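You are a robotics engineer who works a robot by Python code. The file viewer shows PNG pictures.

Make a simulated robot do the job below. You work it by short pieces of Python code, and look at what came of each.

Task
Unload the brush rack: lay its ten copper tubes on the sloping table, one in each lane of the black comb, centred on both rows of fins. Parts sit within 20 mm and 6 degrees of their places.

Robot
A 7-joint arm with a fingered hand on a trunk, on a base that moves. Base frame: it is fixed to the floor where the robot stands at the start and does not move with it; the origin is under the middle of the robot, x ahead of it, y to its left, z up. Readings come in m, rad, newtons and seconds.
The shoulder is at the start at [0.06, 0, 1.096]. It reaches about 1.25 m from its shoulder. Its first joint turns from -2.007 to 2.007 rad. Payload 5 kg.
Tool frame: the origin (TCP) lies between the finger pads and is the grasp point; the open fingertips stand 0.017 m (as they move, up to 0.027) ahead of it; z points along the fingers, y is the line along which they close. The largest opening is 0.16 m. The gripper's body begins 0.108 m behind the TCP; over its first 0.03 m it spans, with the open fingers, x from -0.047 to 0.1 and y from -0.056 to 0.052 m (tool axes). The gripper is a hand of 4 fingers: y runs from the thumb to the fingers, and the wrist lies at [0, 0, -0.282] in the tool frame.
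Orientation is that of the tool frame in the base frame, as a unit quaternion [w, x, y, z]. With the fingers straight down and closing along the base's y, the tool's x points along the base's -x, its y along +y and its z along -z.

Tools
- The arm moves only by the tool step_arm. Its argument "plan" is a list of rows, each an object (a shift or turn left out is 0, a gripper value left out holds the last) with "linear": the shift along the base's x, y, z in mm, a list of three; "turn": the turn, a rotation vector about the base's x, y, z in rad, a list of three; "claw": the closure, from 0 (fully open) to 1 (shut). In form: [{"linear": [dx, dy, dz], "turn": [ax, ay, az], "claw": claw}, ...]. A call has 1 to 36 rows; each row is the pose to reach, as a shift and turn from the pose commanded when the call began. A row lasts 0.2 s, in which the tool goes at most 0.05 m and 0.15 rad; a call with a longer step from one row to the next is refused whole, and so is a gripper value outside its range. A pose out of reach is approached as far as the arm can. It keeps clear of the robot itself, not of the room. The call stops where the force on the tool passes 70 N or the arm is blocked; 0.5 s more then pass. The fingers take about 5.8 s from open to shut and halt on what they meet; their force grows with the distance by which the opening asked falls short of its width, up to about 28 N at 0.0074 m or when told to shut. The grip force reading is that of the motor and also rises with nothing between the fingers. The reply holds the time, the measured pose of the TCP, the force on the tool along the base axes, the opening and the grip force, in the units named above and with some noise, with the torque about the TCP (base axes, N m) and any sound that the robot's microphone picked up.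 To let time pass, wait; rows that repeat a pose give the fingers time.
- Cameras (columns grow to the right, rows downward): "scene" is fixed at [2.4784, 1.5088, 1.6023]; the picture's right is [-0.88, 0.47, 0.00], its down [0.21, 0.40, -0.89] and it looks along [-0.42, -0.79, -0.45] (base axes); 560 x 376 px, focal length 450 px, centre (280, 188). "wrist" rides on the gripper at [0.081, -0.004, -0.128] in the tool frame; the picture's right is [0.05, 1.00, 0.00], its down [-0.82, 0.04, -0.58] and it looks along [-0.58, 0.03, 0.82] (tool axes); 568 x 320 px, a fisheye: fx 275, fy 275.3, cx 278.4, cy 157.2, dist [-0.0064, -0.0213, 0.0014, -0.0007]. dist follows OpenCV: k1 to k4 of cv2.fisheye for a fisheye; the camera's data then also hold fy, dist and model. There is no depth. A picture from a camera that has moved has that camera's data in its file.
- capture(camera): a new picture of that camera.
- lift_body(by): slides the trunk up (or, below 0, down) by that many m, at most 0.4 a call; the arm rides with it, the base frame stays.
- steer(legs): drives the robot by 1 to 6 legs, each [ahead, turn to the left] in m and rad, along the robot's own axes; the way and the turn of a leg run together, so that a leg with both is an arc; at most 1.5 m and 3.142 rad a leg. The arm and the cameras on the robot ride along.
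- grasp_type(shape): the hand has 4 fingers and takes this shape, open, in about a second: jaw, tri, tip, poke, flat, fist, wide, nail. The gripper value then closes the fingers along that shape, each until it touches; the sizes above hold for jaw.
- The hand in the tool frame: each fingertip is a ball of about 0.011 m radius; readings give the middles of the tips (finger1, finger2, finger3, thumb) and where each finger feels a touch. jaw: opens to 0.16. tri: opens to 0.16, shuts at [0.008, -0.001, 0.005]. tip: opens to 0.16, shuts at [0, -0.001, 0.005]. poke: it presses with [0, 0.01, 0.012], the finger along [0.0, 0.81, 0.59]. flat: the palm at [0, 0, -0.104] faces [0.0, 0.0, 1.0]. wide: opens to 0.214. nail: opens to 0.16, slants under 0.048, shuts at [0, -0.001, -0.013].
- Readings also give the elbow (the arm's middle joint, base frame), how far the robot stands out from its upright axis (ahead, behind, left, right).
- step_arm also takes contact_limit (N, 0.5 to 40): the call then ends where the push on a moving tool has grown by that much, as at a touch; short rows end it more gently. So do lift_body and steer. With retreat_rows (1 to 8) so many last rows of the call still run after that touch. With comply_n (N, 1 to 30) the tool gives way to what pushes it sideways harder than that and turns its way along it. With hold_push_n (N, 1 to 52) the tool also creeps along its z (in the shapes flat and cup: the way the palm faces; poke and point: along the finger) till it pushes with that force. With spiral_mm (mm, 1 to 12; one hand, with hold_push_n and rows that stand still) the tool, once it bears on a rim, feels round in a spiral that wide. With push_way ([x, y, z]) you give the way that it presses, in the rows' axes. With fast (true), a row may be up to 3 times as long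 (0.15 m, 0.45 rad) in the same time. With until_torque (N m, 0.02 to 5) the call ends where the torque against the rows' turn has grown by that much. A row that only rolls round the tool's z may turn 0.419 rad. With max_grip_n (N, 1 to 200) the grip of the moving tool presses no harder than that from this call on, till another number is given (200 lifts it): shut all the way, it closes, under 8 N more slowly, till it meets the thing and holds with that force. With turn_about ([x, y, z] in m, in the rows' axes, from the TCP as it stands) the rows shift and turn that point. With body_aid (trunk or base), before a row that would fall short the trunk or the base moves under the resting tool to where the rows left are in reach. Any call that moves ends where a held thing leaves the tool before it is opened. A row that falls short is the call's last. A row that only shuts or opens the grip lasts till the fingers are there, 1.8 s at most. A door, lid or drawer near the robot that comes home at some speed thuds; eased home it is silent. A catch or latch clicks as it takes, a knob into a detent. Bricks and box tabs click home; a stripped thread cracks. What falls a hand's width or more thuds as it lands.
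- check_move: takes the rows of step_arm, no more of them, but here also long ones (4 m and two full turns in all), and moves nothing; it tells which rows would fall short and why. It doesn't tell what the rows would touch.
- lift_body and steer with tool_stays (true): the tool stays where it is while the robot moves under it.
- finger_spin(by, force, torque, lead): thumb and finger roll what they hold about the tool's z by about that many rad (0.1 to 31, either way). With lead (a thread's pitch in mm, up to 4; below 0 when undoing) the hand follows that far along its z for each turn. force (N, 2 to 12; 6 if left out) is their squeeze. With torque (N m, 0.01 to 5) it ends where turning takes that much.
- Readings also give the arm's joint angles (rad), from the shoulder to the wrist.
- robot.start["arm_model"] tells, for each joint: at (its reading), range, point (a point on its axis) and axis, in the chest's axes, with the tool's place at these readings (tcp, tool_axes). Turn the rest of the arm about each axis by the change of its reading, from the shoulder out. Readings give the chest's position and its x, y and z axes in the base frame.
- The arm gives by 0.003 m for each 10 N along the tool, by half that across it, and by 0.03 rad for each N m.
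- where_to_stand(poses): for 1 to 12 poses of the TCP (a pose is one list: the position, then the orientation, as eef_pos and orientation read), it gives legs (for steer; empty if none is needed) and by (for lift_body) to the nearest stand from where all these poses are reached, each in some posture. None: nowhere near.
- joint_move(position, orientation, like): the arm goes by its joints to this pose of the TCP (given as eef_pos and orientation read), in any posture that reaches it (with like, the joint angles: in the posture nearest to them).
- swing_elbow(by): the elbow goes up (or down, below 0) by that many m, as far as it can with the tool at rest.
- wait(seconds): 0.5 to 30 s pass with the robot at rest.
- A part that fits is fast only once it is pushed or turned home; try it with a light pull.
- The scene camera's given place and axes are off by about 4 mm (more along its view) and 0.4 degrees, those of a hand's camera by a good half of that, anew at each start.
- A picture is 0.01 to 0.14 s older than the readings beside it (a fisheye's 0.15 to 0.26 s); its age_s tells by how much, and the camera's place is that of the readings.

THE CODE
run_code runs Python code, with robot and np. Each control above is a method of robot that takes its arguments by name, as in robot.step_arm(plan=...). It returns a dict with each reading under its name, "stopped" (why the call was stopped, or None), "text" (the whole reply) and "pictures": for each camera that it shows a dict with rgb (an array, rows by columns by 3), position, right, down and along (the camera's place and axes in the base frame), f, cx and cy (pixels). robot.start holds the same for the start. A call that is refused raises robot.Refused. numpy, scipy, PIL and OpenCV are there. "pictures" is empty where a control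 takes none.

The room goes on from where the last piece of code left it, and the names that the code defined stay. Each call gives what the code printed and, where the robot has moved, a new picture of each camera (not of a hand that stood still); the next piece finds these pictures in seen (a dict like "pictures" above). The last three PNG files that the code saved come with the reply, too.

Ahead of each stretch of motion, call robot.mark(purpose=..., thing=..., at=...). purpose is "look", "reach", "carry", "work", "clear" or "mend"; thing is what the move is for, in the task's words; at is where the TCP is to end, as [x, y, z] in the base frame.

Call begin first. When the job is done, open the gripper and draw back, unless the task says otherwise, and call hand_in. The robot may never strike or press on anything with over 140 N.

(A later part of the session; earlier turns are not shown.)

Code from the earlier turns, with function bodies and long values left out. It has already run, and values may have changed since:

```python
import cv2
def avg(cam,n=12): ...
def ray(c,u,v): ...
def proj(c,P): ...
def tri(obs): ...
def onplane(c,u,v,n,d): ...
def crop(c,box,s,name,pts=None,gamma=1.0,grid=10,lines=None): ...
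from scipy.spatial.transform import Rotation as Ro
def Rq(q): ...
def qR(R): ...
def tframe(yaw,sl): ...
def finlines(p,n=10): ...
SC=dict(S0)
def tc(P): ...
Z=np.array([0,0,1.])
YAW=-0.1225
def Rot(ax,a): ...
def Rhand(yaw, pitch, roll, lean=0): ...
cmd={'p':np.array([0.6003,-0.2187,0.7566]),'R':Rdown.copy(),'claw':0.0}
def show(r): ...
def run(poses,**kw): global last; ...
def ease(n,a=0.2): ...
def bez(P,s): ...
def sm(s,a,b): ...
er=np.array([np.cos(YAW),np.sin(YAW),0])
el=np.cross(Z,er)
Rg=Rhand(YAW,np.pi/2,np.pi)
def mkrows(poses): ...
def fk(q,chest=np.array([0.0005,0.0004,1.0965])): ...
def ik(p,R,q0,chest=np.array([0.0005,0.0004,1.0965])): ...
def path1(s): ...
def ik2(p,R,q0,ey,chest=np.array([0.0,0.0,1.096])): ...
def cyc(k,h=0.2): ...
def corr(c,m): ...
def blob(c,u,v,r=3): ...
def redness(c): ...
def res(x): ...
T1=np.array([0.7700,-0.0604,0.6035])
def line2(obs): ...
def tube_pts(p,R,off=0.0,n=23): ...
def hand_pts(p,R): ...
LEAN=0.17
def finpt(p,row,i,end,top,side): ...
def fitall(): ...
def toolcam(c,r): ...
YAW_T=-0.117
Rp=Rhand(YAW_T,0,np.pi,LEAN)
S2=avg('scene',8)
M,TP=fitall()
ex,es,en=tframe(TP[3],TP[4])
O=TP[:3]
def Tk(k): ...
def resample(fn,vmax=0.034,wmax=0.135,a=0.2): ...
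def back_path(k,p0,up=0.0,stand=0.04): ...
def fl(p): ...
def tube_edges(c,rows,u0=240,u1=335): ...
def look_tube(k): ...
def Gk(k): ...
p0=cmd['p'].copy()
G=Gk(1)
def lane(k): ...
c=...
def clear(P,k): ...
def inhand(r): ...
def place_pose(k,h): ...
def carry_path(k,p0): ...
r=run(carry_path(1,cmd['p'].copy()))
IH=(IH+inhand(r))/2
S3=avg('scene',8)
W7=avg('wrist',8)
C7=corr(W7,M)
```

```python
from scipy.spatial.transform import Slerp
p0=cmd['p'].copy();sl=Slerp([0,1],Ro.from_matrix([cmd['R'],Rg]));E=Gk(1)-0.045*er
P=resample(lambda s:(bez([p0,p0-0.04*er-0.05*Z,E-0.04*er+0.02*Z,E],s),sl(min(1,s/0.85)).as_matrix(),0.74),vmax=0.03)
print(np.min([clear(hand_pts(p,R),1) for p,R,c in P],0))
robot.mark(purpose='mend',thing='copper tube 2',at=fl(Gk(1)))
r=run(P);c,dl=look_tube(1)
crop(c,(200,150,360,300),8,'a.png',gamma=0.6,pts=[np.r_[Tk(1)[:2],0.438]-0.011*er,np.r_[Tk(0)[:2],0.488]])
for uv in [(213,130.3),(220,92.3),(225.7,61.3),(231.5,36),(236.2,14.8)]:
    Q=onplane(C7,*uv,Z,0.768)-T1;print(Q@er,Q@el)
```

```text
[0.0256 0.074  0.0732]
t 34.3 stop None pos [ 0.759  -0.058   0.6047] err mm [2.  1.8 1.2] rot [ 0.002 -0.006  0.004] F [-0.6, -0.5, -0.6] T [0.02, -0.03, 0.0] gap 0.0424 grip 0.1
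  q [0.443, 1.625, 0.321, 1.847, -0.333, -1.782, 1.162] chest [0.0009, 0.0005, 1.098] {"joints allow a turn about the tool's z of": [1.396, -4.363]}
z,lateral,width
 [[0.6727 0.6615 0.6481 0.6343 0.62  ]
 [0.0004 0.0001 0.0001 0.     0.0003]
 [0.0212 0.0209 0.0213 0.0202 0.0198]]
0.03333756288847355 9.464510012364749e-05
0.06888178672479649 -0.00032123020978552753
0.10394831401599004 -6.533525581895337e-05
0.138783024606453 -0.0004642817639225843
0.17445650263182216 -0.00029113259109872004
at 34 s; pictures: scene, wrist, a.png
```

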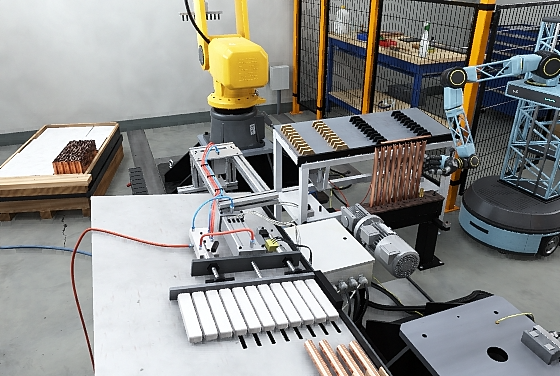

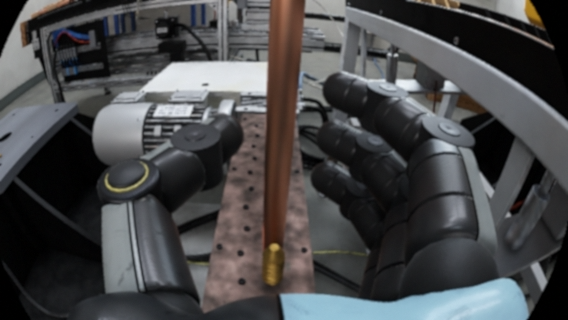

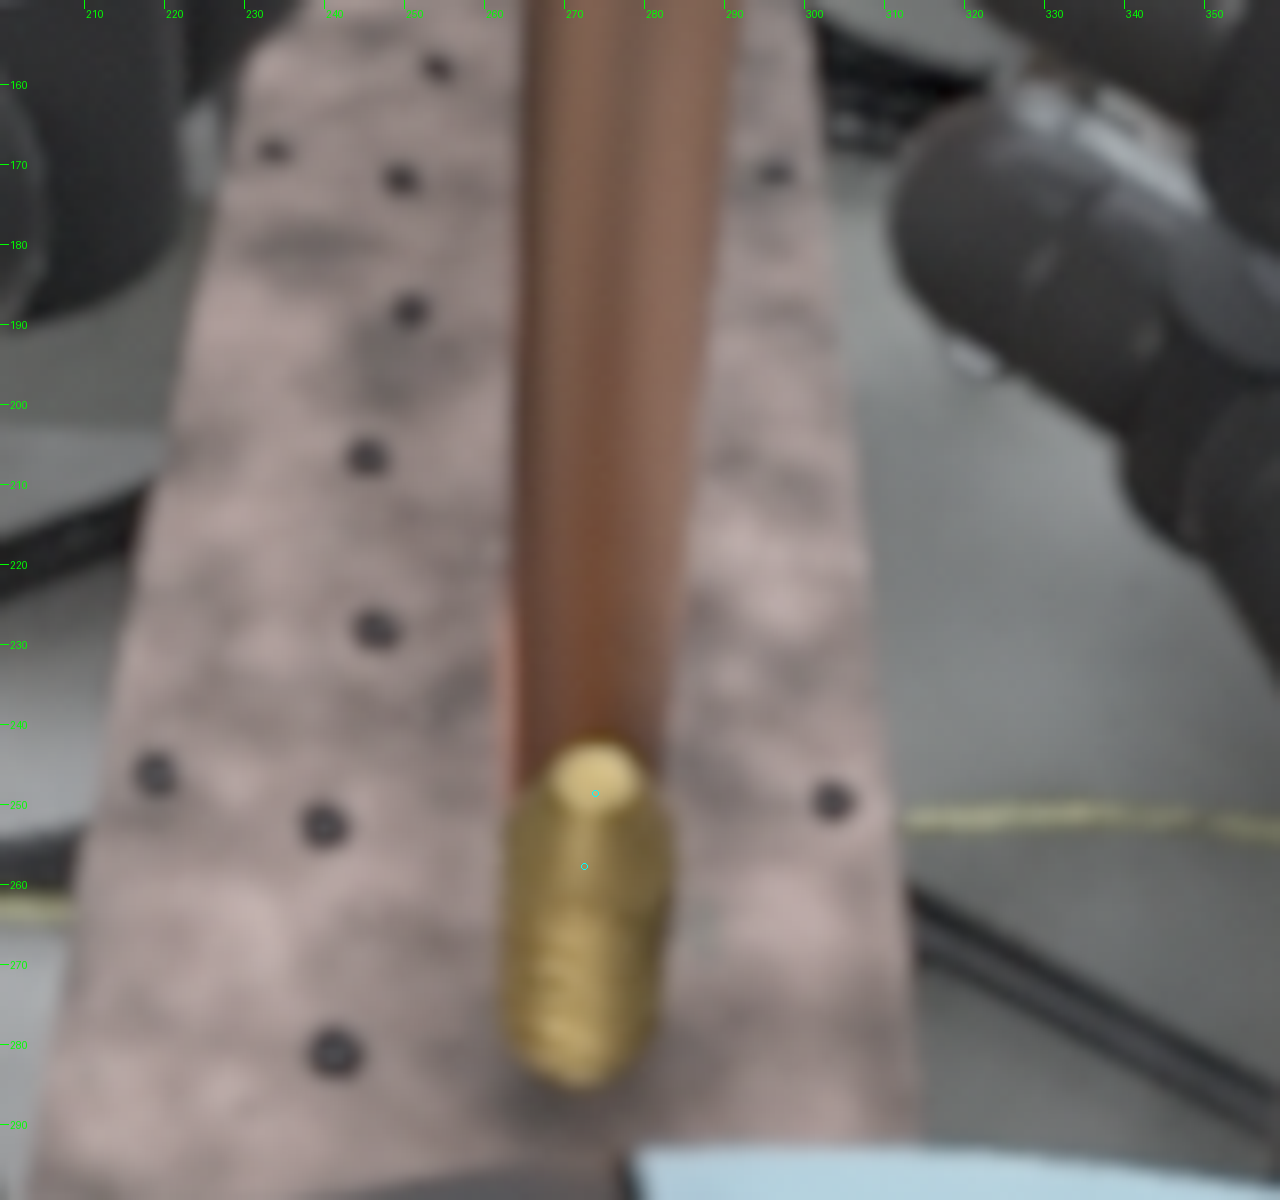

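```python
def resync(r,g=0.7):
    cmd['p']=cmd['p']+g*(np.array(r['eef_pos'])-cmd['p'])
    cmd['R']=Ro.from_rotvec(g*Ro.from_matrix(Rq(r['orientation'])@cmd['R'].T).as_rotvec()).as_matrix()@cmd['R']
resync(r)
def Gk(k): return Tk(k)-0.005*er-0.0005*el
p0=cmd['p'].copy();G=Gk(1)-0.0005*er
r=run([(p0+(G-p0)*s,Rg,0.78) for s in (0.25,0.6,0.9,1)]+[(G,Rg,1.0)],max_grip_n=22)
IH=inhand(r)
robot.mark(purpose='carry',thing='copper tube 2',at=fl(place_pose(1,0.024)))
r=run([(G+0.065*s*Z,Rg,None) for s in np.linspace(0,1,14)[1:]],contact_limit=12)
IH=inhand(r)
S3=avg('scene',6);crop(S3,(390,110,470,210),10,'a.png',gamma=0.7)
```

```text
t 37.1 stop None pos [ 0.7982 -0.0648  0.6027] err mm [-1.  -0.3 -0.8] rot [ 0.     0.007 -0.002] F [-0.3, -0.9, -0.2] T [-0.01, -0.03, 0.02] gap 0.0166 grip 21.9
  q [0.44, 1.613, 0.34, 1.773, -0.311, -1.691, 1.173] chest [0.0009, 0.0005, 1.098] {'touch': [[0.0304, 0.0102, 0.0062], [0.0002, 0.01, 0.0062], [-0.0297, 0.0102, 0.0071], [0.0011, -0.0116, 0.0051]], "joints allow a turn about the tool's z of": [1.396, -4.363]}
in hand [-0.0008  0.0072] [ 0.0179  0.0186  0.0183 -0.0208]
t 40.1 stop None pos [ 0.7974 -0.0655  0.6689] err mm [-1.8 -1.   0.4] rot [ 0.     0.007 -0.002] F [-0.3, -0.1, -2.7] T [0.05, 0.01, -0.01] gap 0.0168 grip 21.7
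  q [0.466, 1.491, 0.37, 1.908, -0.288, -1.695, 1.147] chest [0.0009, 0.0005, 1.098] {'touch': [[0.0306, 0.0105, 0.0051], [0.0002, 0.0098, 0.0068], [-0.0301, 0.0102, 0.0074], [0.0003, -0.0127, 0.0048]], "joints allow a turn about the tool's z of": [2.094, -4.712]}
in hand [-0.0013  0.0069] [ 0.0179  0.0186  0.0183 -0.0208]
at 40 s; pictures: scene, wrist, a.png
```

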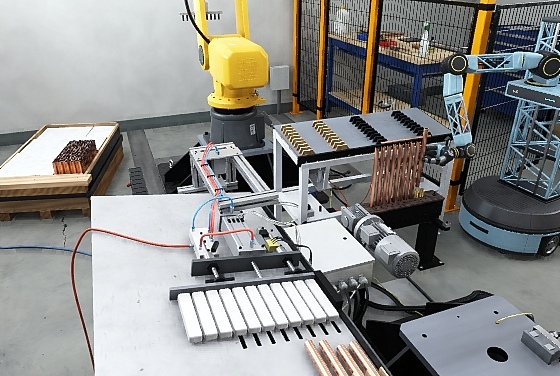

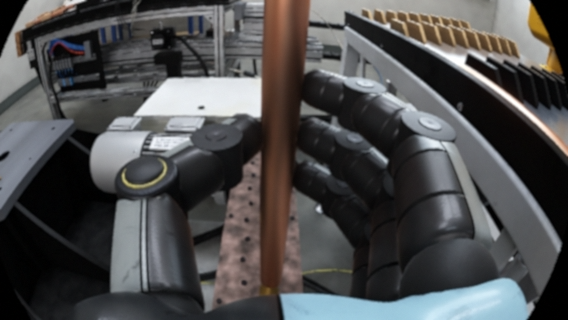

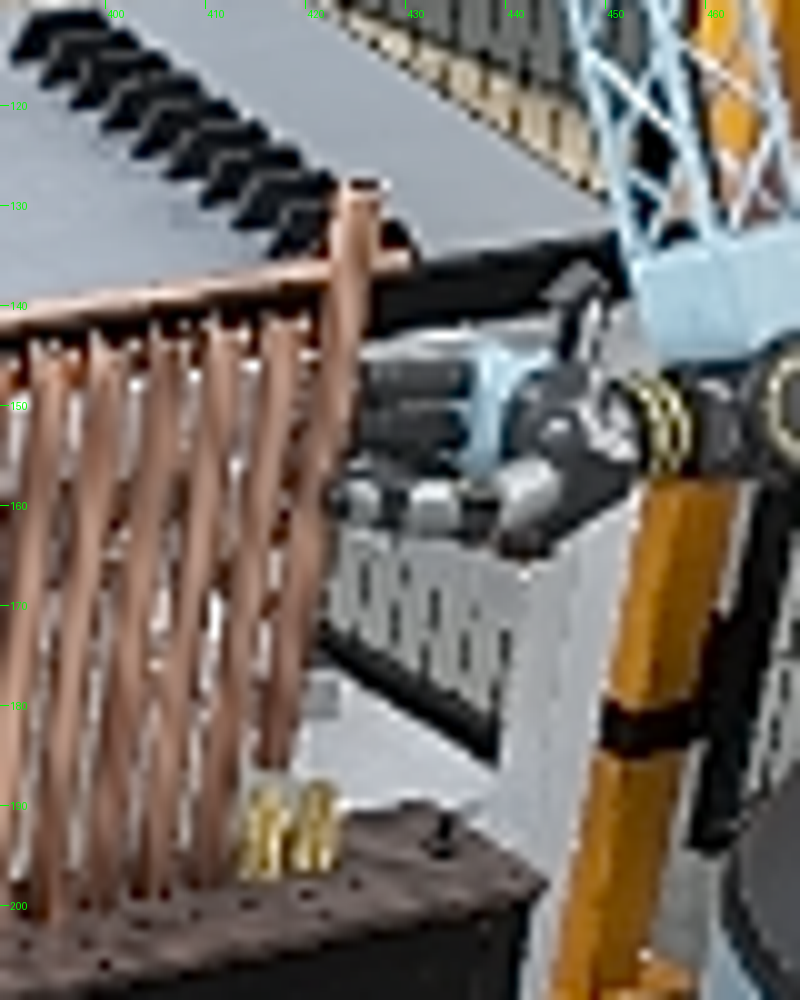

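```python
resync(r,0.7)
def carry_path(k,p1):
    H=place_pose(k,0.052);e=0.80-0.025*k
    def fn(s):
        p=bez([p1,p1+0.08*Z-0.008*er,p1+(0.20+0.007*k)*Z-0.04*er,H+0.14*Z+0.03*el,H+0.05*en,H],s)
        w=np.interp(s,[0,0.08,0.14,e,e+0.06,1],[0,0,0.04,0.97,1,1])
        return p,Rhand(YAW+(YAW_T-YAW)*w,np.pi/2*(1-w),np.pi,LEAN*w),None
    return resample(fn,vmax=0.03,a=0.18)
r=run(carry_path(1,cmd['p'].copy()));IH=(IH+inhand(r))/2
c=corr(avg('wrist',4),M)
crop(c,(220,150,380,300),7,'a.png',gamma=0.6,lines=finlines(TP,4))
print(tc(np.array(r['eef_pos'])+Rp@IH))
```

```text
t 44.5 stop None pos [ 0.73   -0.2961  0.7412] err mm [ 0.1 -0.8 -1.7] rot [ 0.    -0.     0.001] F [0.2, 0.1, -2.3] T [0.02, -0.02, -0.07] gap 0.0168 grip 21.6
  q [0.602, 0.949, 0.185, 1.534, 0.01, 0.728, 1.192] chest [0.0006, -0.0001, 1.0949] {'touch': [[0.0304, 0.0099, 0.0071], [-0.0001, 0.0102, 0.0073], [-0.0298, 0.0099, 0.0074], [0.0005, -0.0123, 0.0067]], "joints allow a turn about the tool's z of": [2.443, -4.887]}
in hand [-0.0015  0.0099] [ 0.0179  0.0186  0.0183 -0.0208]
[-0.0039  0.0169  0.0488]
at 45 s; pictures: scene, wrist, a.png
```

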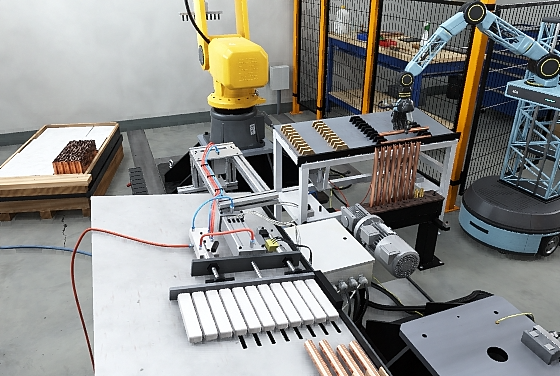

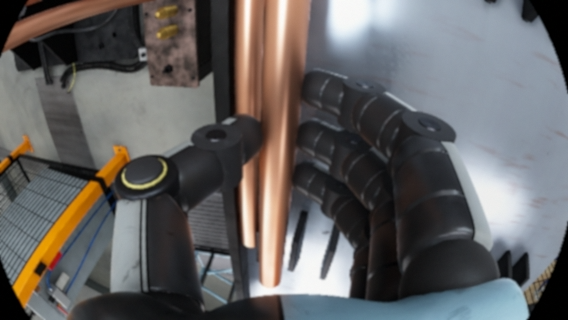

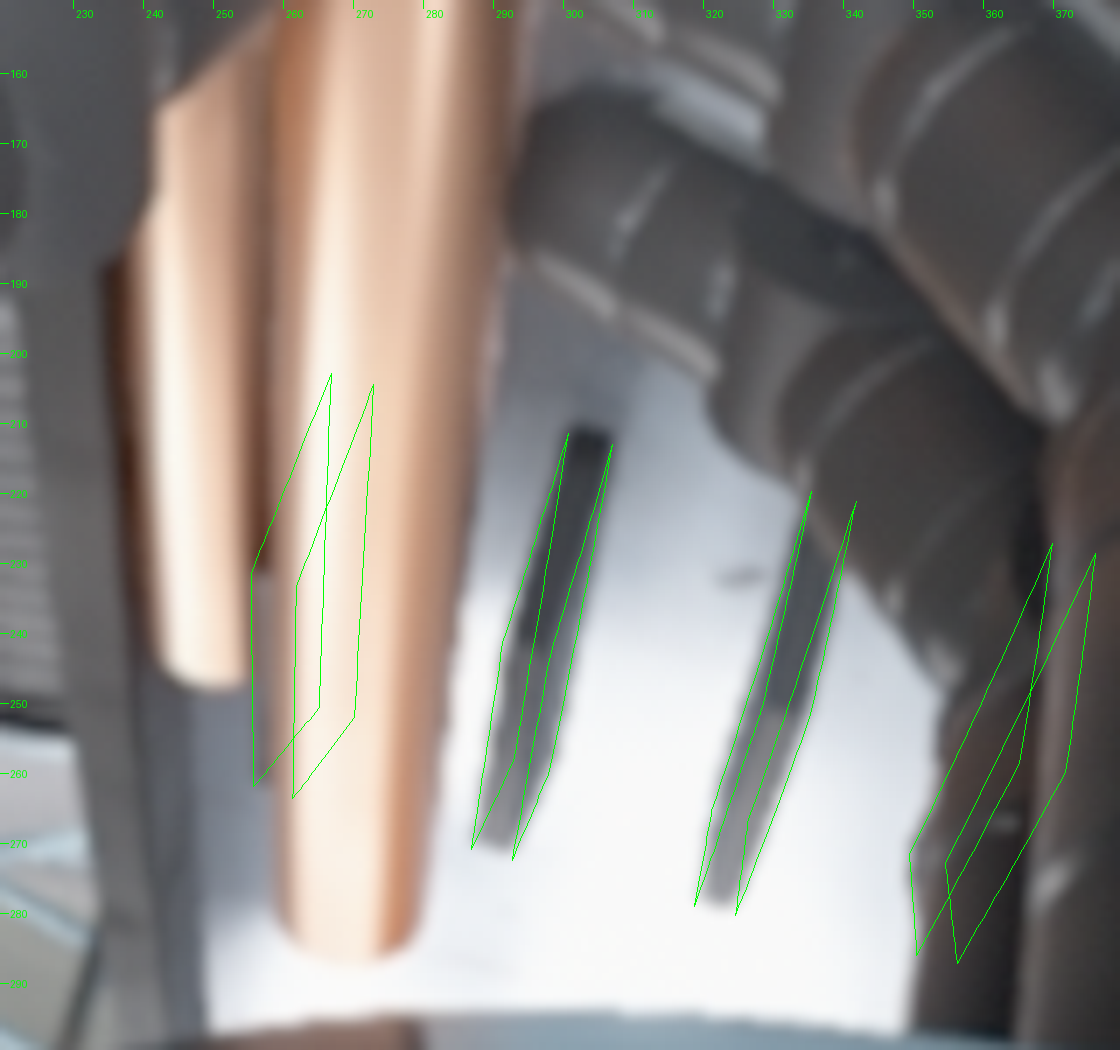

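```python
def best_h(k):
    B=np.array([es,en]);nb=np.array([-0.0175 if k==1 else 0.0346*(k-1.5)-0.003,0.011])
    for h in np.arange(0.011,0.04,0.0005):
        c=np.array([lane(k),h]);th=c+B@Rp@(np.array([0,-0.026,0.004])-IH);fi=c+B@Rp@(np.array([0,0.0245,0.0064])-IH)
        if np.linalg.norm(th-nb)>0.022 and fi[1]>0.012: return h
IH=np.array([0,-0.0013,0.009])
def lower(k):
    h=best_h(k);A=cmd['p'].copy();B=place_pose(k,h);print('h',h)
    r=run([(A+(B-A)*s,Rp,None) for s in np.linspace(0,1,7)[1:]],contact_limit=3)
    t=tc(np.array(r['eef_pos'])+Rp@IH);print('tube at',t);return r,t
r,t=lower(1)
if t[2]<0.03:
    p0=cmd['p'].copy()
    robot.mark(purpose='clear',thing='copper tube 2',at=fl(p0+0.05*Z))
    r=run([(p0,cmd['R'],0.835)]+[(p0+d*Z,Rp,c) for d,c in ((0.007,0.835),(0.025,0.81),(0.05,0.78))])
```

```text
h 0.017500000000000005
time_s: 46.5
eef_pos: [0.7307, -0.2998, 0.716]
orientation: [-0.084, 0.995, -0.059, 0.005]
force: [0.1, 0.1, -0.2]
ft_torque: [0.0, -0.02, -0.03]
finger_gap: 0.0167
grip_force: 22.2
shape: jaw
fingertips: [[0.0307, 0.0179, 0.0057], [0.0005, 0.0186, 0.0059], [-0.0293, 0.0183, 0.0063], [0.0002, -0.0208, 0.0033]]
touch: [[0.0293, 0.0103, 0.0072], [0.0004, 0.0096, 0.0075], [-0.0303, 0.0099, 0.007], [-0.0002, -0.0131, 0.0073]]
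joint angles: [0.599, 0.991, 0.178, 1.518, 0.014, 0.703, 1.182]
elbow: [0.4284, -0.239, 1.3336]
joints allow a turn about the tool's z of: [2.443, -4.887]
trunk travel left (down, up): [-0.45, 0.54]
robot x, y, heading: [0.0003, -0.0012, 0.001]
stands out: [0.835, 0.31, 0.35, 0.411]
chest position: [0.0006, -0.0003, 1.0949]
chest axes: [[1.0, 0.0, -0.0002], [0.0, 1.0, 0.0003], [0.0002, -0.0003, 1.0]]
stopped in row 6: the force on the tool changed by as much as was asked; the commanded pose now lies on the row's line, as far along as the tool got
t 46.5 stop stopped in row 6: the force on the tool changed by as much as was asked; the commanded pose now lies on the row's line, as far along as the tool got pos [ 0.7307 -0.2998  0.716 ] err mm [0. 0. 0.] rot [0. 0. 0.] F [0.1, 0.1, -0.2] T [0.0, -0.02, -0.03] gap 0.0167 grip 22.2
  q [0.599, 0.991, 0.178, 1.518, 0.014, 0.703, 1.182] chest [0.0006, -0.0003, 1.0949] {'touch': [[0.0293, 0.0103, 0.0072], [0.0004, 0.0096, 0.0075], [-0.0303, 0.0099, 0.007], [-0.0002, -0.0131, 0.0073]], "joints allow a turn about the tool's z of": [2.443, -4.887], 'stopped in row 6': "the force on the tool changed by as much as was asked; the commanded pose now lies on the row's line, as far along as the tool got"}
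tube at [-0.0027  0.0171  0.0227]
t 48.6 stop None pos [ 0.7295 -0.3003  0.7657] err mm [-1.2 -0.5 -0.3] rot [-0.004 -0.002  0.   ] F [0.2, 0.9, 0.8] T [-0.01, -0.03, 0.03] gap 0.0351 grip 0.2
  q [0.6, 0.915, 0.176, 1.536, 0.026, 0.759, 1.182] chest [0.0007, -0.0002, 1.0949] {"joints allow a turn about the tool's z of": [2.443, -4.887]}
at 49 s; pictures: scene, wrist
```

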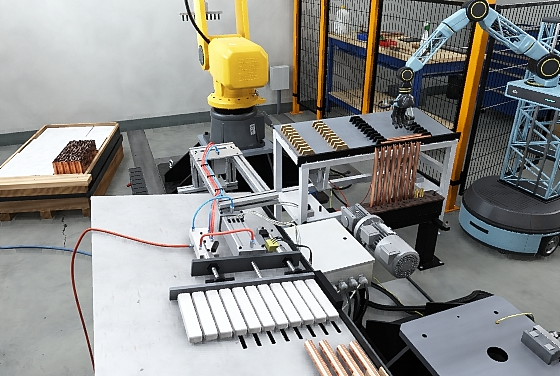

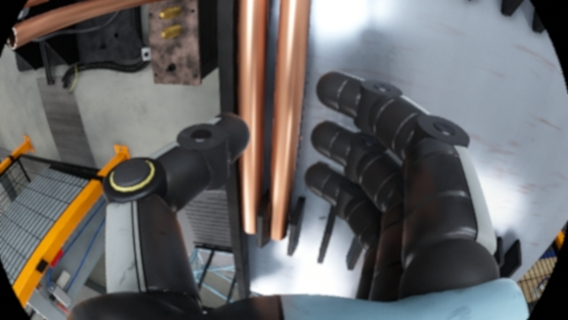

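```python
W8=avg('wrist',8);C8=corr(W8,M)
def sil(c,s,h,x0=-0.171,x1=0.159,r=0.011):
    p=tc(c['position'])[1:];d=np.array([s,h])-p;D=np.linalg.norm(d);d/=D;n=np.array([d[1],-d[0]]);L=[]
    for sg in(-1,1):
        q=np.array([s,h])+sg*r*n;L.append((O+ex*x0+es*q[0]+en*q[1],O+ex*x1+es*q[0]+en*q[1]))
    a=np.linspace(0,np.pi,7)
    for x in(x0,x1):
        Q=[O+ex*x+es*(s+r*np.cos(t))+en*(h+r*np.sin(t)) for t in a];L+=list(zip(Q[:-1],Q[1:]))
    return L
crop(C8,(210,0,340,270),5,'a.png',gamma=0.7,lines=sil(C8,-0.017,0.011)+sil(C8,0.014,0.011)+finlines(TP,3))
S4=avg('scene',8);crop(S4,(360,115,440,155),18,'b.png',gamma=0.7)
```

```text
at 49 s; pictures: a.png, b.png
```

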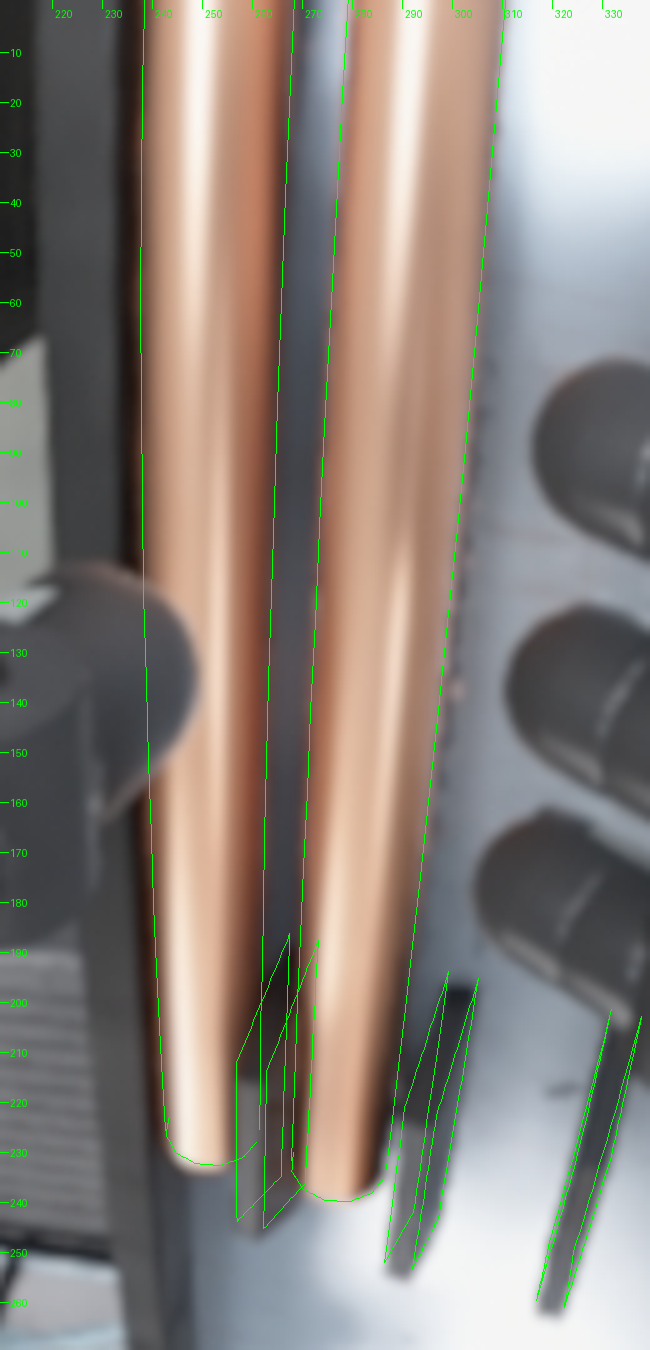

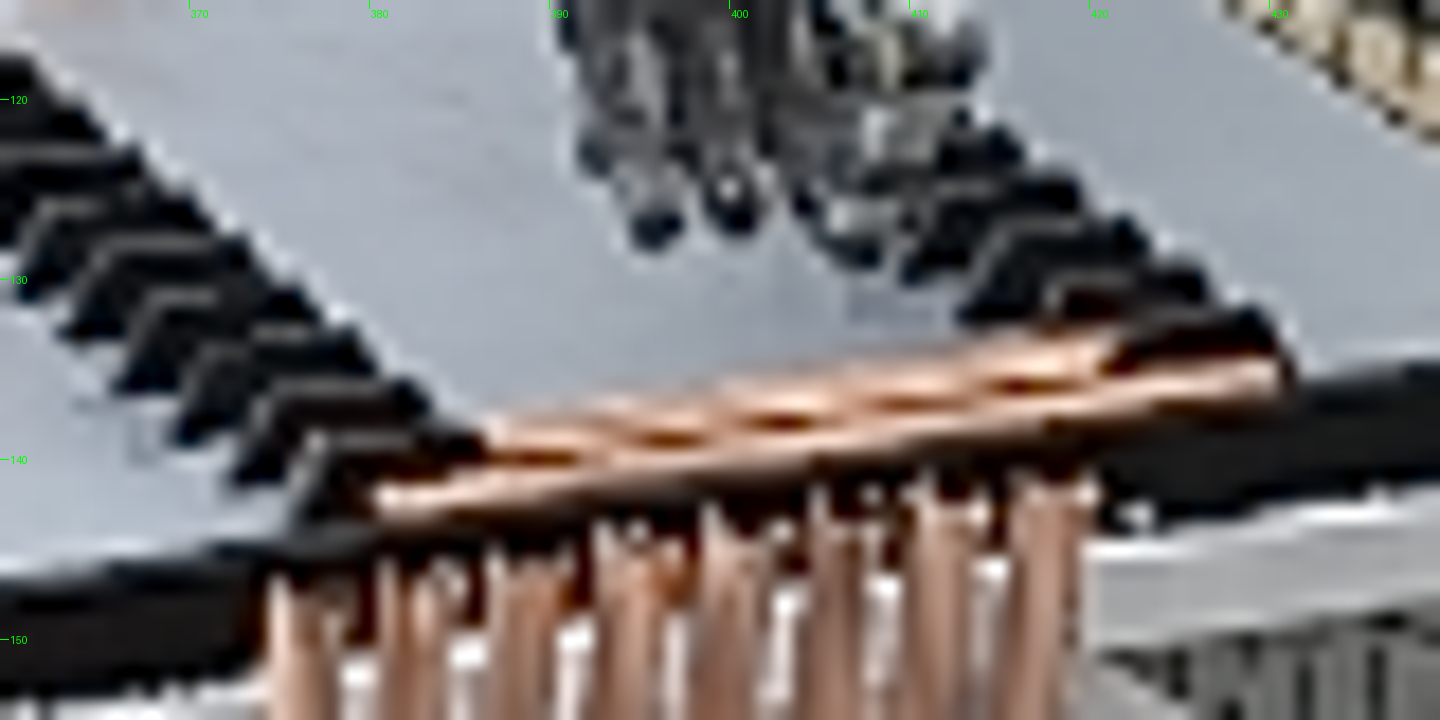

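```python
DG=0.004
def Gk(k): return Tk(k)-DG*er-0.0005*el
def back_path(k,p0):
    E=Gk(k)-0.03*er;w0=0.04+0.02*k
    def fn(s):
        p=bez([p0,p0+(0.03+0.004*k)*Z+0.05*el,E-0.10*er+(0.24+0.005*k)*Z,E-0.08*er+0.01*Z,E],s)
        w=np.interp(s,[0,w0,0.9,1],[0,0,1,1])
        return p,Rhand(YAW_T+(YAW-YAW_T)*s,np.pi/2*w,np.pi,LEAN*(1-w)),0.74
    return resample(fn,vmax=0.036,a=0.15)+[(E+0.03*s*er,Rg,c) for s,c in((0.33,0.76),(0.66,0.78),(0.9,0.78),(1,0.78))]
for k in range(2,10):
    P=back_path(k,place_pose(k-1,0.07));print(k,len(P),np.min([clear(hand_pts(p,R),k) for p,R,c in P[2:-5]],0))
def pick(k):
    global IH
    resync(last,0.4)
    G=Gk(k);robot.mark(purpose='reach',thing=f'copper tube {k+1}',at=fl(G))
    r=run(back_path(k,cmd['p'].copy())+[(G,Rg,1.0)],max_grip_n=20);IH=inhand(r)
    assert -0.004<IH[2]<0.0075
    robot.mark(purpose='carry',thing=f'copper tube {k+1}',at=fl(place_pose(k,0.024)))
    r=run([(G+0.065*s*Z,Rg,None) for s in np.linspace(0,1,14)[1:]],contact_limit=12);IH=(IH+inhand(r))/2
    assert r['stopped'] is None
    s=avg('scene',4);crop(s,(330,100,470,220),8,'a.png',gamma=0.7)
    return r
r=pick(2)
```

```text
2 21 [0.0221 0.0756 0.0444]
3 22 [0.0216 0.0721 0.0467]
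4 23 [0.0213 0.0641 0.0489]
5 23 [0.0216 0.0642 0.0522]
6 25 [0.0209 0.064  0.0499]
7 26 [0.0208 0.0639 0.0476]
8 27 [0.0207 0.0639 0.0456]
9 28 [0.0206 0.0639 0.0439]
t 54.8 stop None pos [ 0.8339 -0.069   0.6044] err mm [-1.5 -0.   0.9] rot [0.    0.001 0.001] F [-0.1, -0.4, 0.4] T [-0.03, 0.03, -0.03] gap 0.0176 grip 20.3
  q [0.426, 1.6, 0.349, 1.707, -0.295, -1.623, 1.187] chest [0.0005, -0.0, 1.0946] {'touch': [[0.0297, 0.0094, 0.0049], [0.0, 0.0098, 0.0056], [-0.0306, 0.0105, 0.0061], [0.0002, -0.0115, 0.0045]], "joints allow a turn about the tool's z of": [1.571, -4.363]}
in hand [-0.0008  0.0047] [ 0.0199  0.0185  0.0183 -0.0212]
t 57.8 stop None pos [ 0.8365 -0.069   0.668 ] err mm [ 1.1 -0.  -0.5] rot [0.    0.001 0.001] F [-0.1, 0.4, -1.5] T [0.0, 0.05, -0.02] gap 0.0176 grip 20.4
  q [0.443, 1.484, 0.37, 1.829, -0.265, -1.625, 1.173] chest [0.0005, -0.0, 1.0953] {'touch': [[0.0307, 0.0113, 0.0053], [-0.0001, 0.0094, 0.0052], [-0.0298, 0.01, 0.0059], [0.0001, -0.0121, 0.0036]], "joints allow a turn about the tool's z of": [2.094, -4.712]}
in hand [-0.0009  0.0037] [ 0.0199  0.0185  0.0183 -0.0212]
at 58 s; pictures: scene, wrist, a.png
```

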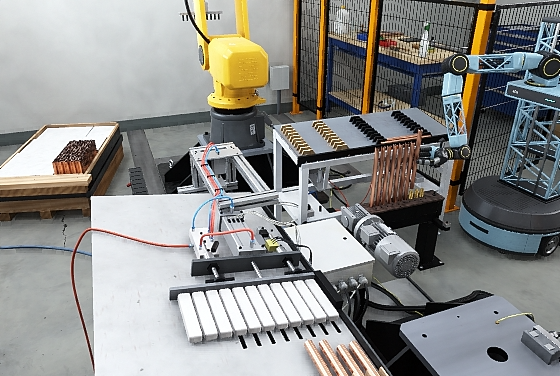

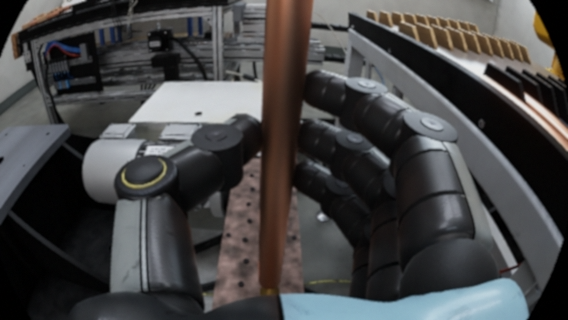

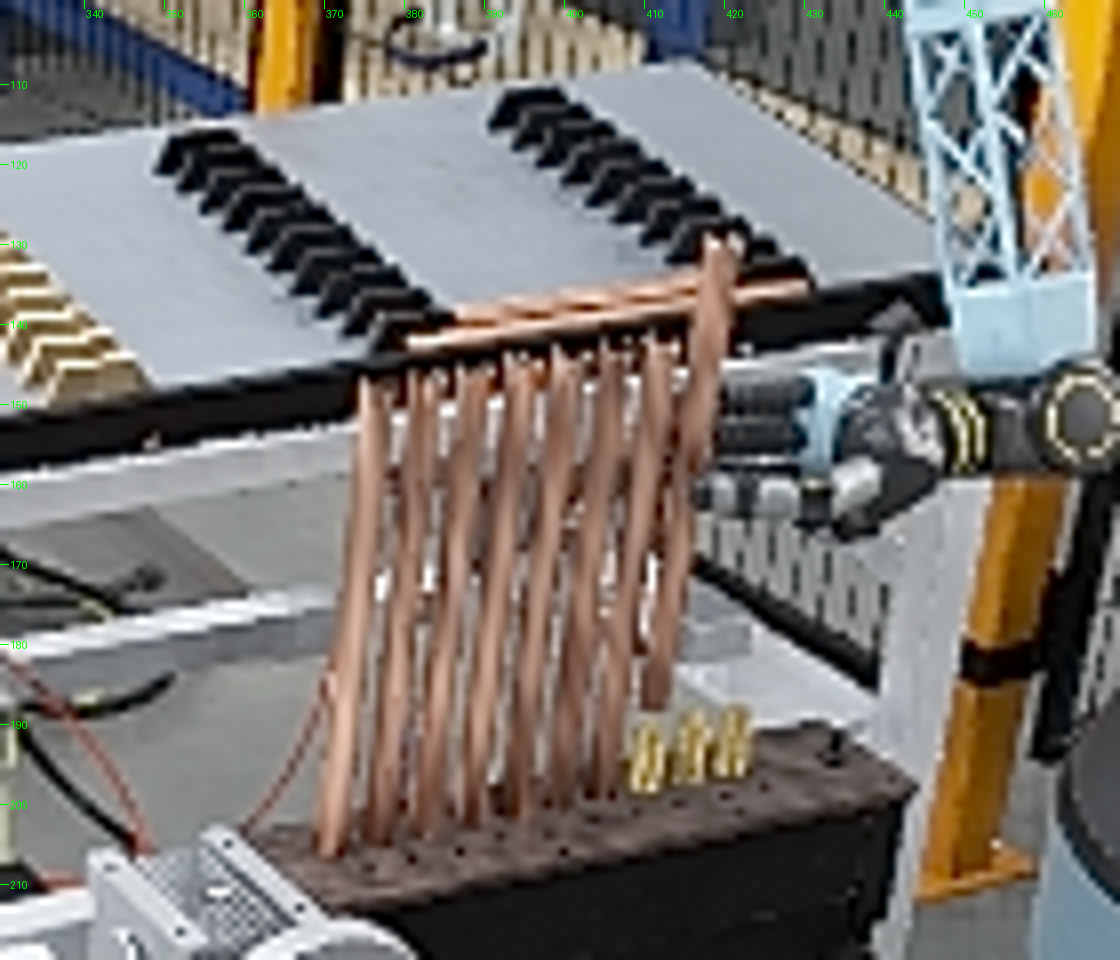

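```python
def put(k,dh=0.003):
    global IH
    r=run(carry_path(k,cmd['p'].copy()));assert r['stopped'] is None
    IH=(IH+inhand(r))/2
    h=best_h(k)+dh;A=cmd['p'].copy();B=place_pose(k,h);print('h',h)
    r=run([(A+(B-A)*s,Rp,None) for s in np.linspace(0,1,7)[1:]],contact_limit=3)
    t=tc(np.array(r['eef_pos'])+Rp@IH);print('tube at',t)
    assert t[2]<0.031
    p0=cmd['p'].copy()
    robot.mark(purpose='clear',thing=f'copper tube {k+1}',at=fl(p0+0.045*Z))
    r=run([(p0,cmd['R'],0.835)]+[(p0+d*Z,Rp,c) for d,c in ((0.007,0.835),(0.024,0.81),(0.045,0.78))])
    c=corr(avg('wrist',4),M);L=[]
    for j in range(max(1,k-1),k+1): L+=sil(c,0.0346*(j-0.5)-0.003,0.011,-0.169,0.161)
    crop(c,(200,100,380,290),6,'b.png',gamma=0.7,lines=L+finlines(TP))
    return r
r=put(2)
```

```text
t 62.4 stop None pos [ 0.7264 -0.3267  0.7436] err mm [ 0.5  1.7 -1.2] rot [ 0.004 -0.003  0.004] F [0.1, -1.0, -2.5] T [0.0, 0.03, -0.04] gap 0.0174 grip 20.1
  q [0.66, 0.967, 0.216, 1.494, -0.024, 0.761, 1.171] chest [0.0006, -0.0001, 1.095] {'touch': [[0.0296, 0.0117, 0.0058], [0.0001, 0.0101, 0.005], [-0.0302, 0.0105, 0.0058], [-0.0001, -0.0122, 0.0041]], "joints allow a turn about the tool's z of": [2.443, -4.887]}
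in hand [-0.0007  0.0044] [ 0.0199  0.0179  0.0183 -0.0212]
h 0.024500000000000008
t 64.0 stop None pos [ 0.7256 -0.332   0.7169] err mm [ 0.1 -0.2 -0.7] rot [ 0.004 -0.003  0.004] F [-0.5, -0.1, -2.1] T [0.0, -0.01, 0.0] gap 0.0174 grip 20.2
  q [0.66, 1.009, 0.209, 1.48, -0.023, 0.737, 1.161] chest [0.0006, -0.0002, 1.095] {'touch': [[0.0301, 0.0116, 0.006], [-0.0002, 0.01, 0.0049], [-0.0297, 0.0108, 0.006], [0.0003, -0.0121, 0.0037]], "joints allow a turn about the tool's z of": [2.443, -4.887]}
tube at [-0.0039  0.0515  0.0238]
t 66.1 stop None pos [ 0.7242 -0.332   0.7624] err mm [-1.3 -0.2 -0.2] rot [ 0.002 -0.005  0.004] F [0.2, -0.1, 0.3] T [-0.02, 0.04, -0.02] gap 0.0353 grip 0.1
  q [0.672, 0.941, 0.225, 1.501, -0.03, 0.78, 1.173] chest [0.0006, -0.0003, 1.0946] {"joints allow a turn about the tool's z of": [2.443, -4.887]}
at 66 s; pictures: scene, wrist, b.png
```

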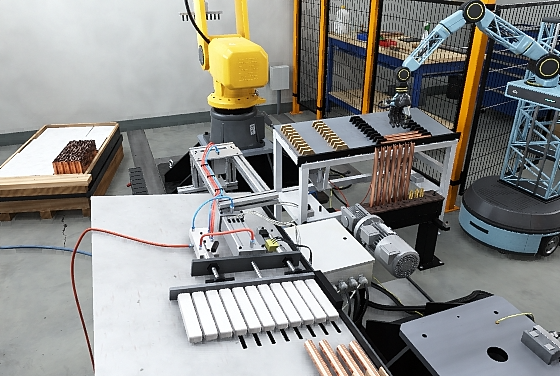

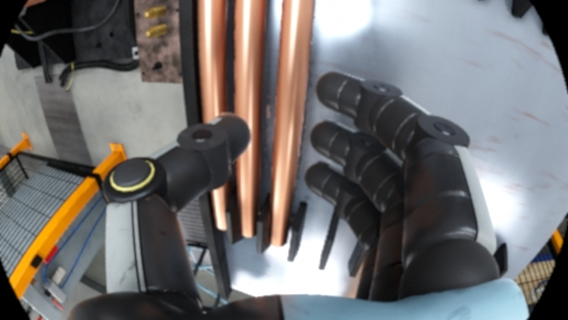

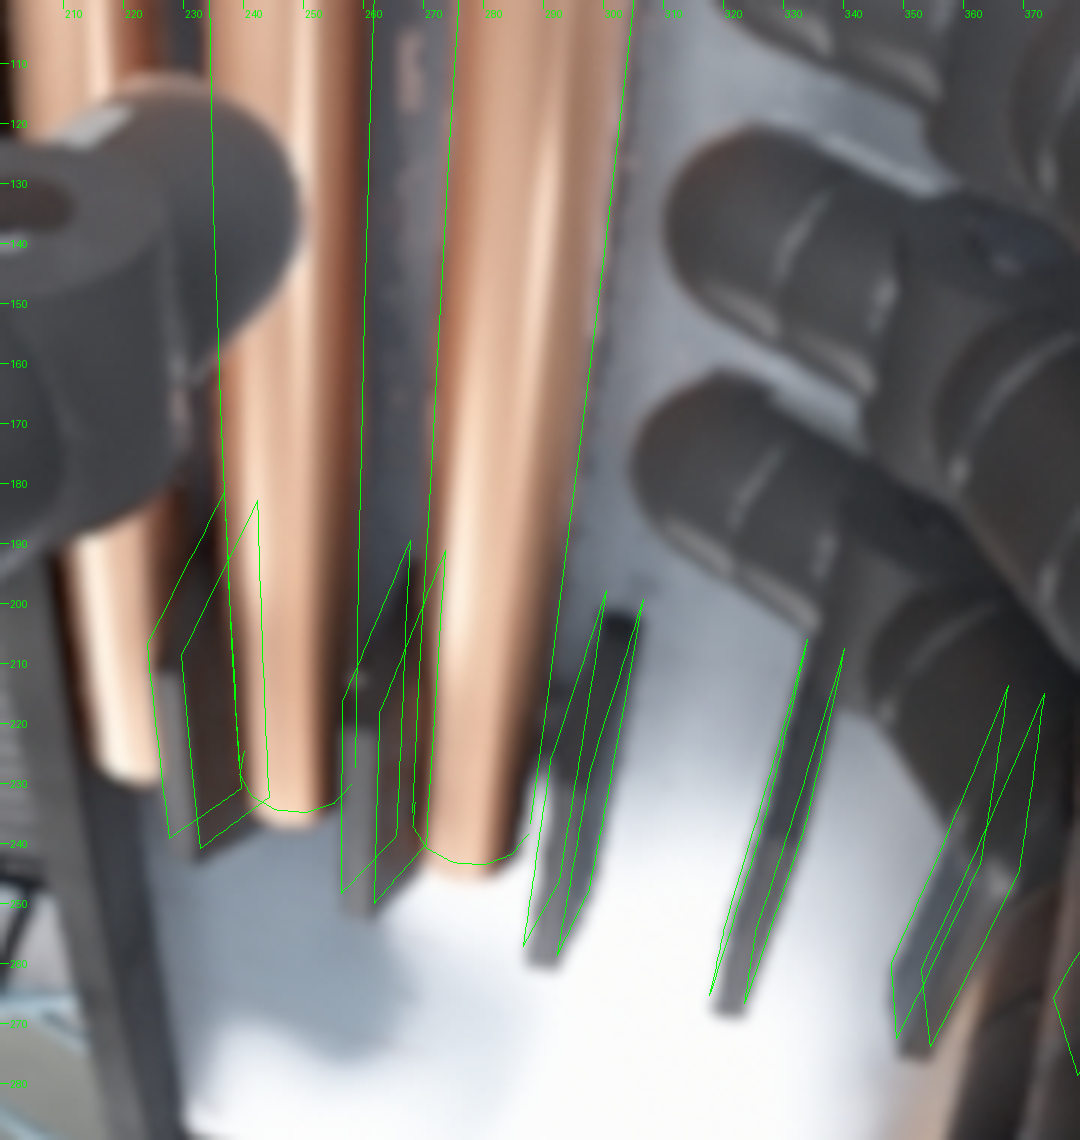

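```python
def bare(s=None):
    s=s or avg('scene',4);g=s['rgbf'];o=[]
    for j in range(10):
        uv=proj(SC,[np.r_[Tk(j)[:2]+[-0.003,-0.0015],z] for z in(0.452,0.46,0.468,0.476)])
        px=np.mean([cv2.getRectSubPix(g.astype(np.float32),(2,1),(float(u),float(v))).mean((0,1)) for u,v in uv],0)
        o.append((px[1]-px[2])/(px[0]-px[2]+1e-6))
    return np.round(o,2)
print(bare())
def cycle(k):
    pick(k);b=bare();print('bare',b);assert b[k]>0.58
    return put(k)
r=cycle(3)
```

```text
[0.68 0.68 0.69 0.29 0.27 0.28 0.27 0.26 0.26 0.31]
t 72.7 stop None pos [ 0.8717 -0.0737  0.6041] err mm [ 1.5 -0.5  0.6] rot [ 0.001  0.001 -0.003] F [0.1, 0.2, 0.1] T [0.05, -0.04, -0.04] gap 0.0183 grip 20.0
  q [0.401, 1.602, 0.347, 1.62, -0.271, -1.552, 1.215] chest [0.0005, -0.0, 1.095] {'touch': [[0.0302, 0.0082, 0.0042], [-0.0005, 0.0089, 0.004], [-0.0299, 0.0086, 0.0028], [0.0005, -0.0136, 0.0022]], "joints allow a turn about the tool's z of": [1.571, -4.363]}
in hand [-0.0023  0.0007] [ 0.0163  0.0166  0.017  -0.0215]
t 75.7 stop None pos [ 0.8694 -0.0728  0.6677] err mm [-0.8  0.4 -0.8] rot [ 0.     0.004 -0.002] F [1.0, -0.1, -1.6] T [-0.01, 0.03, 0.0] gap 0.0182 grip 20.1
  q [0.426, 1.48, 0.375, 1.752, -0.246, -1.553, 1.189] chest [0.0006, -0.0, 1.095] {'touch': [[0.0294, 0.0077, 0.0039], [-0.0001, 0.0086, 0.0039], [-0.0311, 0.0096, 0.0027], [0.0004, -0.0126, 0.0019]], "joints allow a turn about the tool's z of": [1.92, -4.712]}
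in hand [-0.0017  0.0002] [ 0.0163  0.0166  0.017  -0.0215]
bare [0.68 0.66 0.69 0.67 0.26 0.28 0.28 0.26 0.25 0.31]
t 80.3 stop None pos [ 0.7216 -0.3633  0.7438] err mm [-0.1 -0.3 -1.5] rot [ 0.007  0.002 -0.001] F [0.5, 0.2, -2.6] T [-0.02, 0.01, 0.02] gap 0.0172 grip 20.3
  q [0.703, 0.991, 0.225, 1.44, -0.044, 0.803, 1.152] chest [0.0007, -0.0002, 1.0953] {'touch': [[0.0305, 0.0079, 0.0043], [0.0009, 0.009, 0.0035], [-0.0309, 0.0095, 0.0028], [0.0003, -0.0132, 0.002]], "joints allow a turn about the tool's z of": [2.443, -4.712]}
in hand [-0.002   0.0003] [ 0.0157  0.0156  0.017  -0.022 ]
h 0.029000000000000012
t 81.9 stop None pos [ 0.723  -0.3667  0.722 ] err mm [ 1.7 -0.8 -0.5] rot [ 0.005  0.002 -0.003] F [-0.6, -0.2, -1.9] T [0.01, 0.01, -0.02] gap 0.0172 grip 20.0
  q [0.702, 1.025, 0.218, 1.428, -0.044, 0.782, 1.143] chest [0.0007, -0.0002, 1.0953] {'touch': [[0.0304, 0.0075, 0.004], [0.0003, 0.0086, 0.0036], [-0.031, 0.0089, 0.0039], [0.0009, -0.0124, 0.0023]], "joints allow a turn about the tool's z of": [2.443, -4.712]}
tube at [-0.0022  0.0865  0.0285]
t 84.0 stop None pos [ 0.7252 -0.3663  0.7674] err mm [ 3.9 -0.4 -0.1] rot [ 0.005  0.002 -0.001] F [0.3, -0.5, -0.2] T [0.03, 0.0, -0.02] gap 0.0336 grip 0.1
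  q [0.709, 0.962, 0.236, 1.438, -0.049, 0.833, 1.159] chest [0.0006, -0.0002, 1.0946] {"joints allow a turn about the tool's z of": [2.443, -4.712]}
at 84 s; pictures: scene, wrist, a.png, b.png
```

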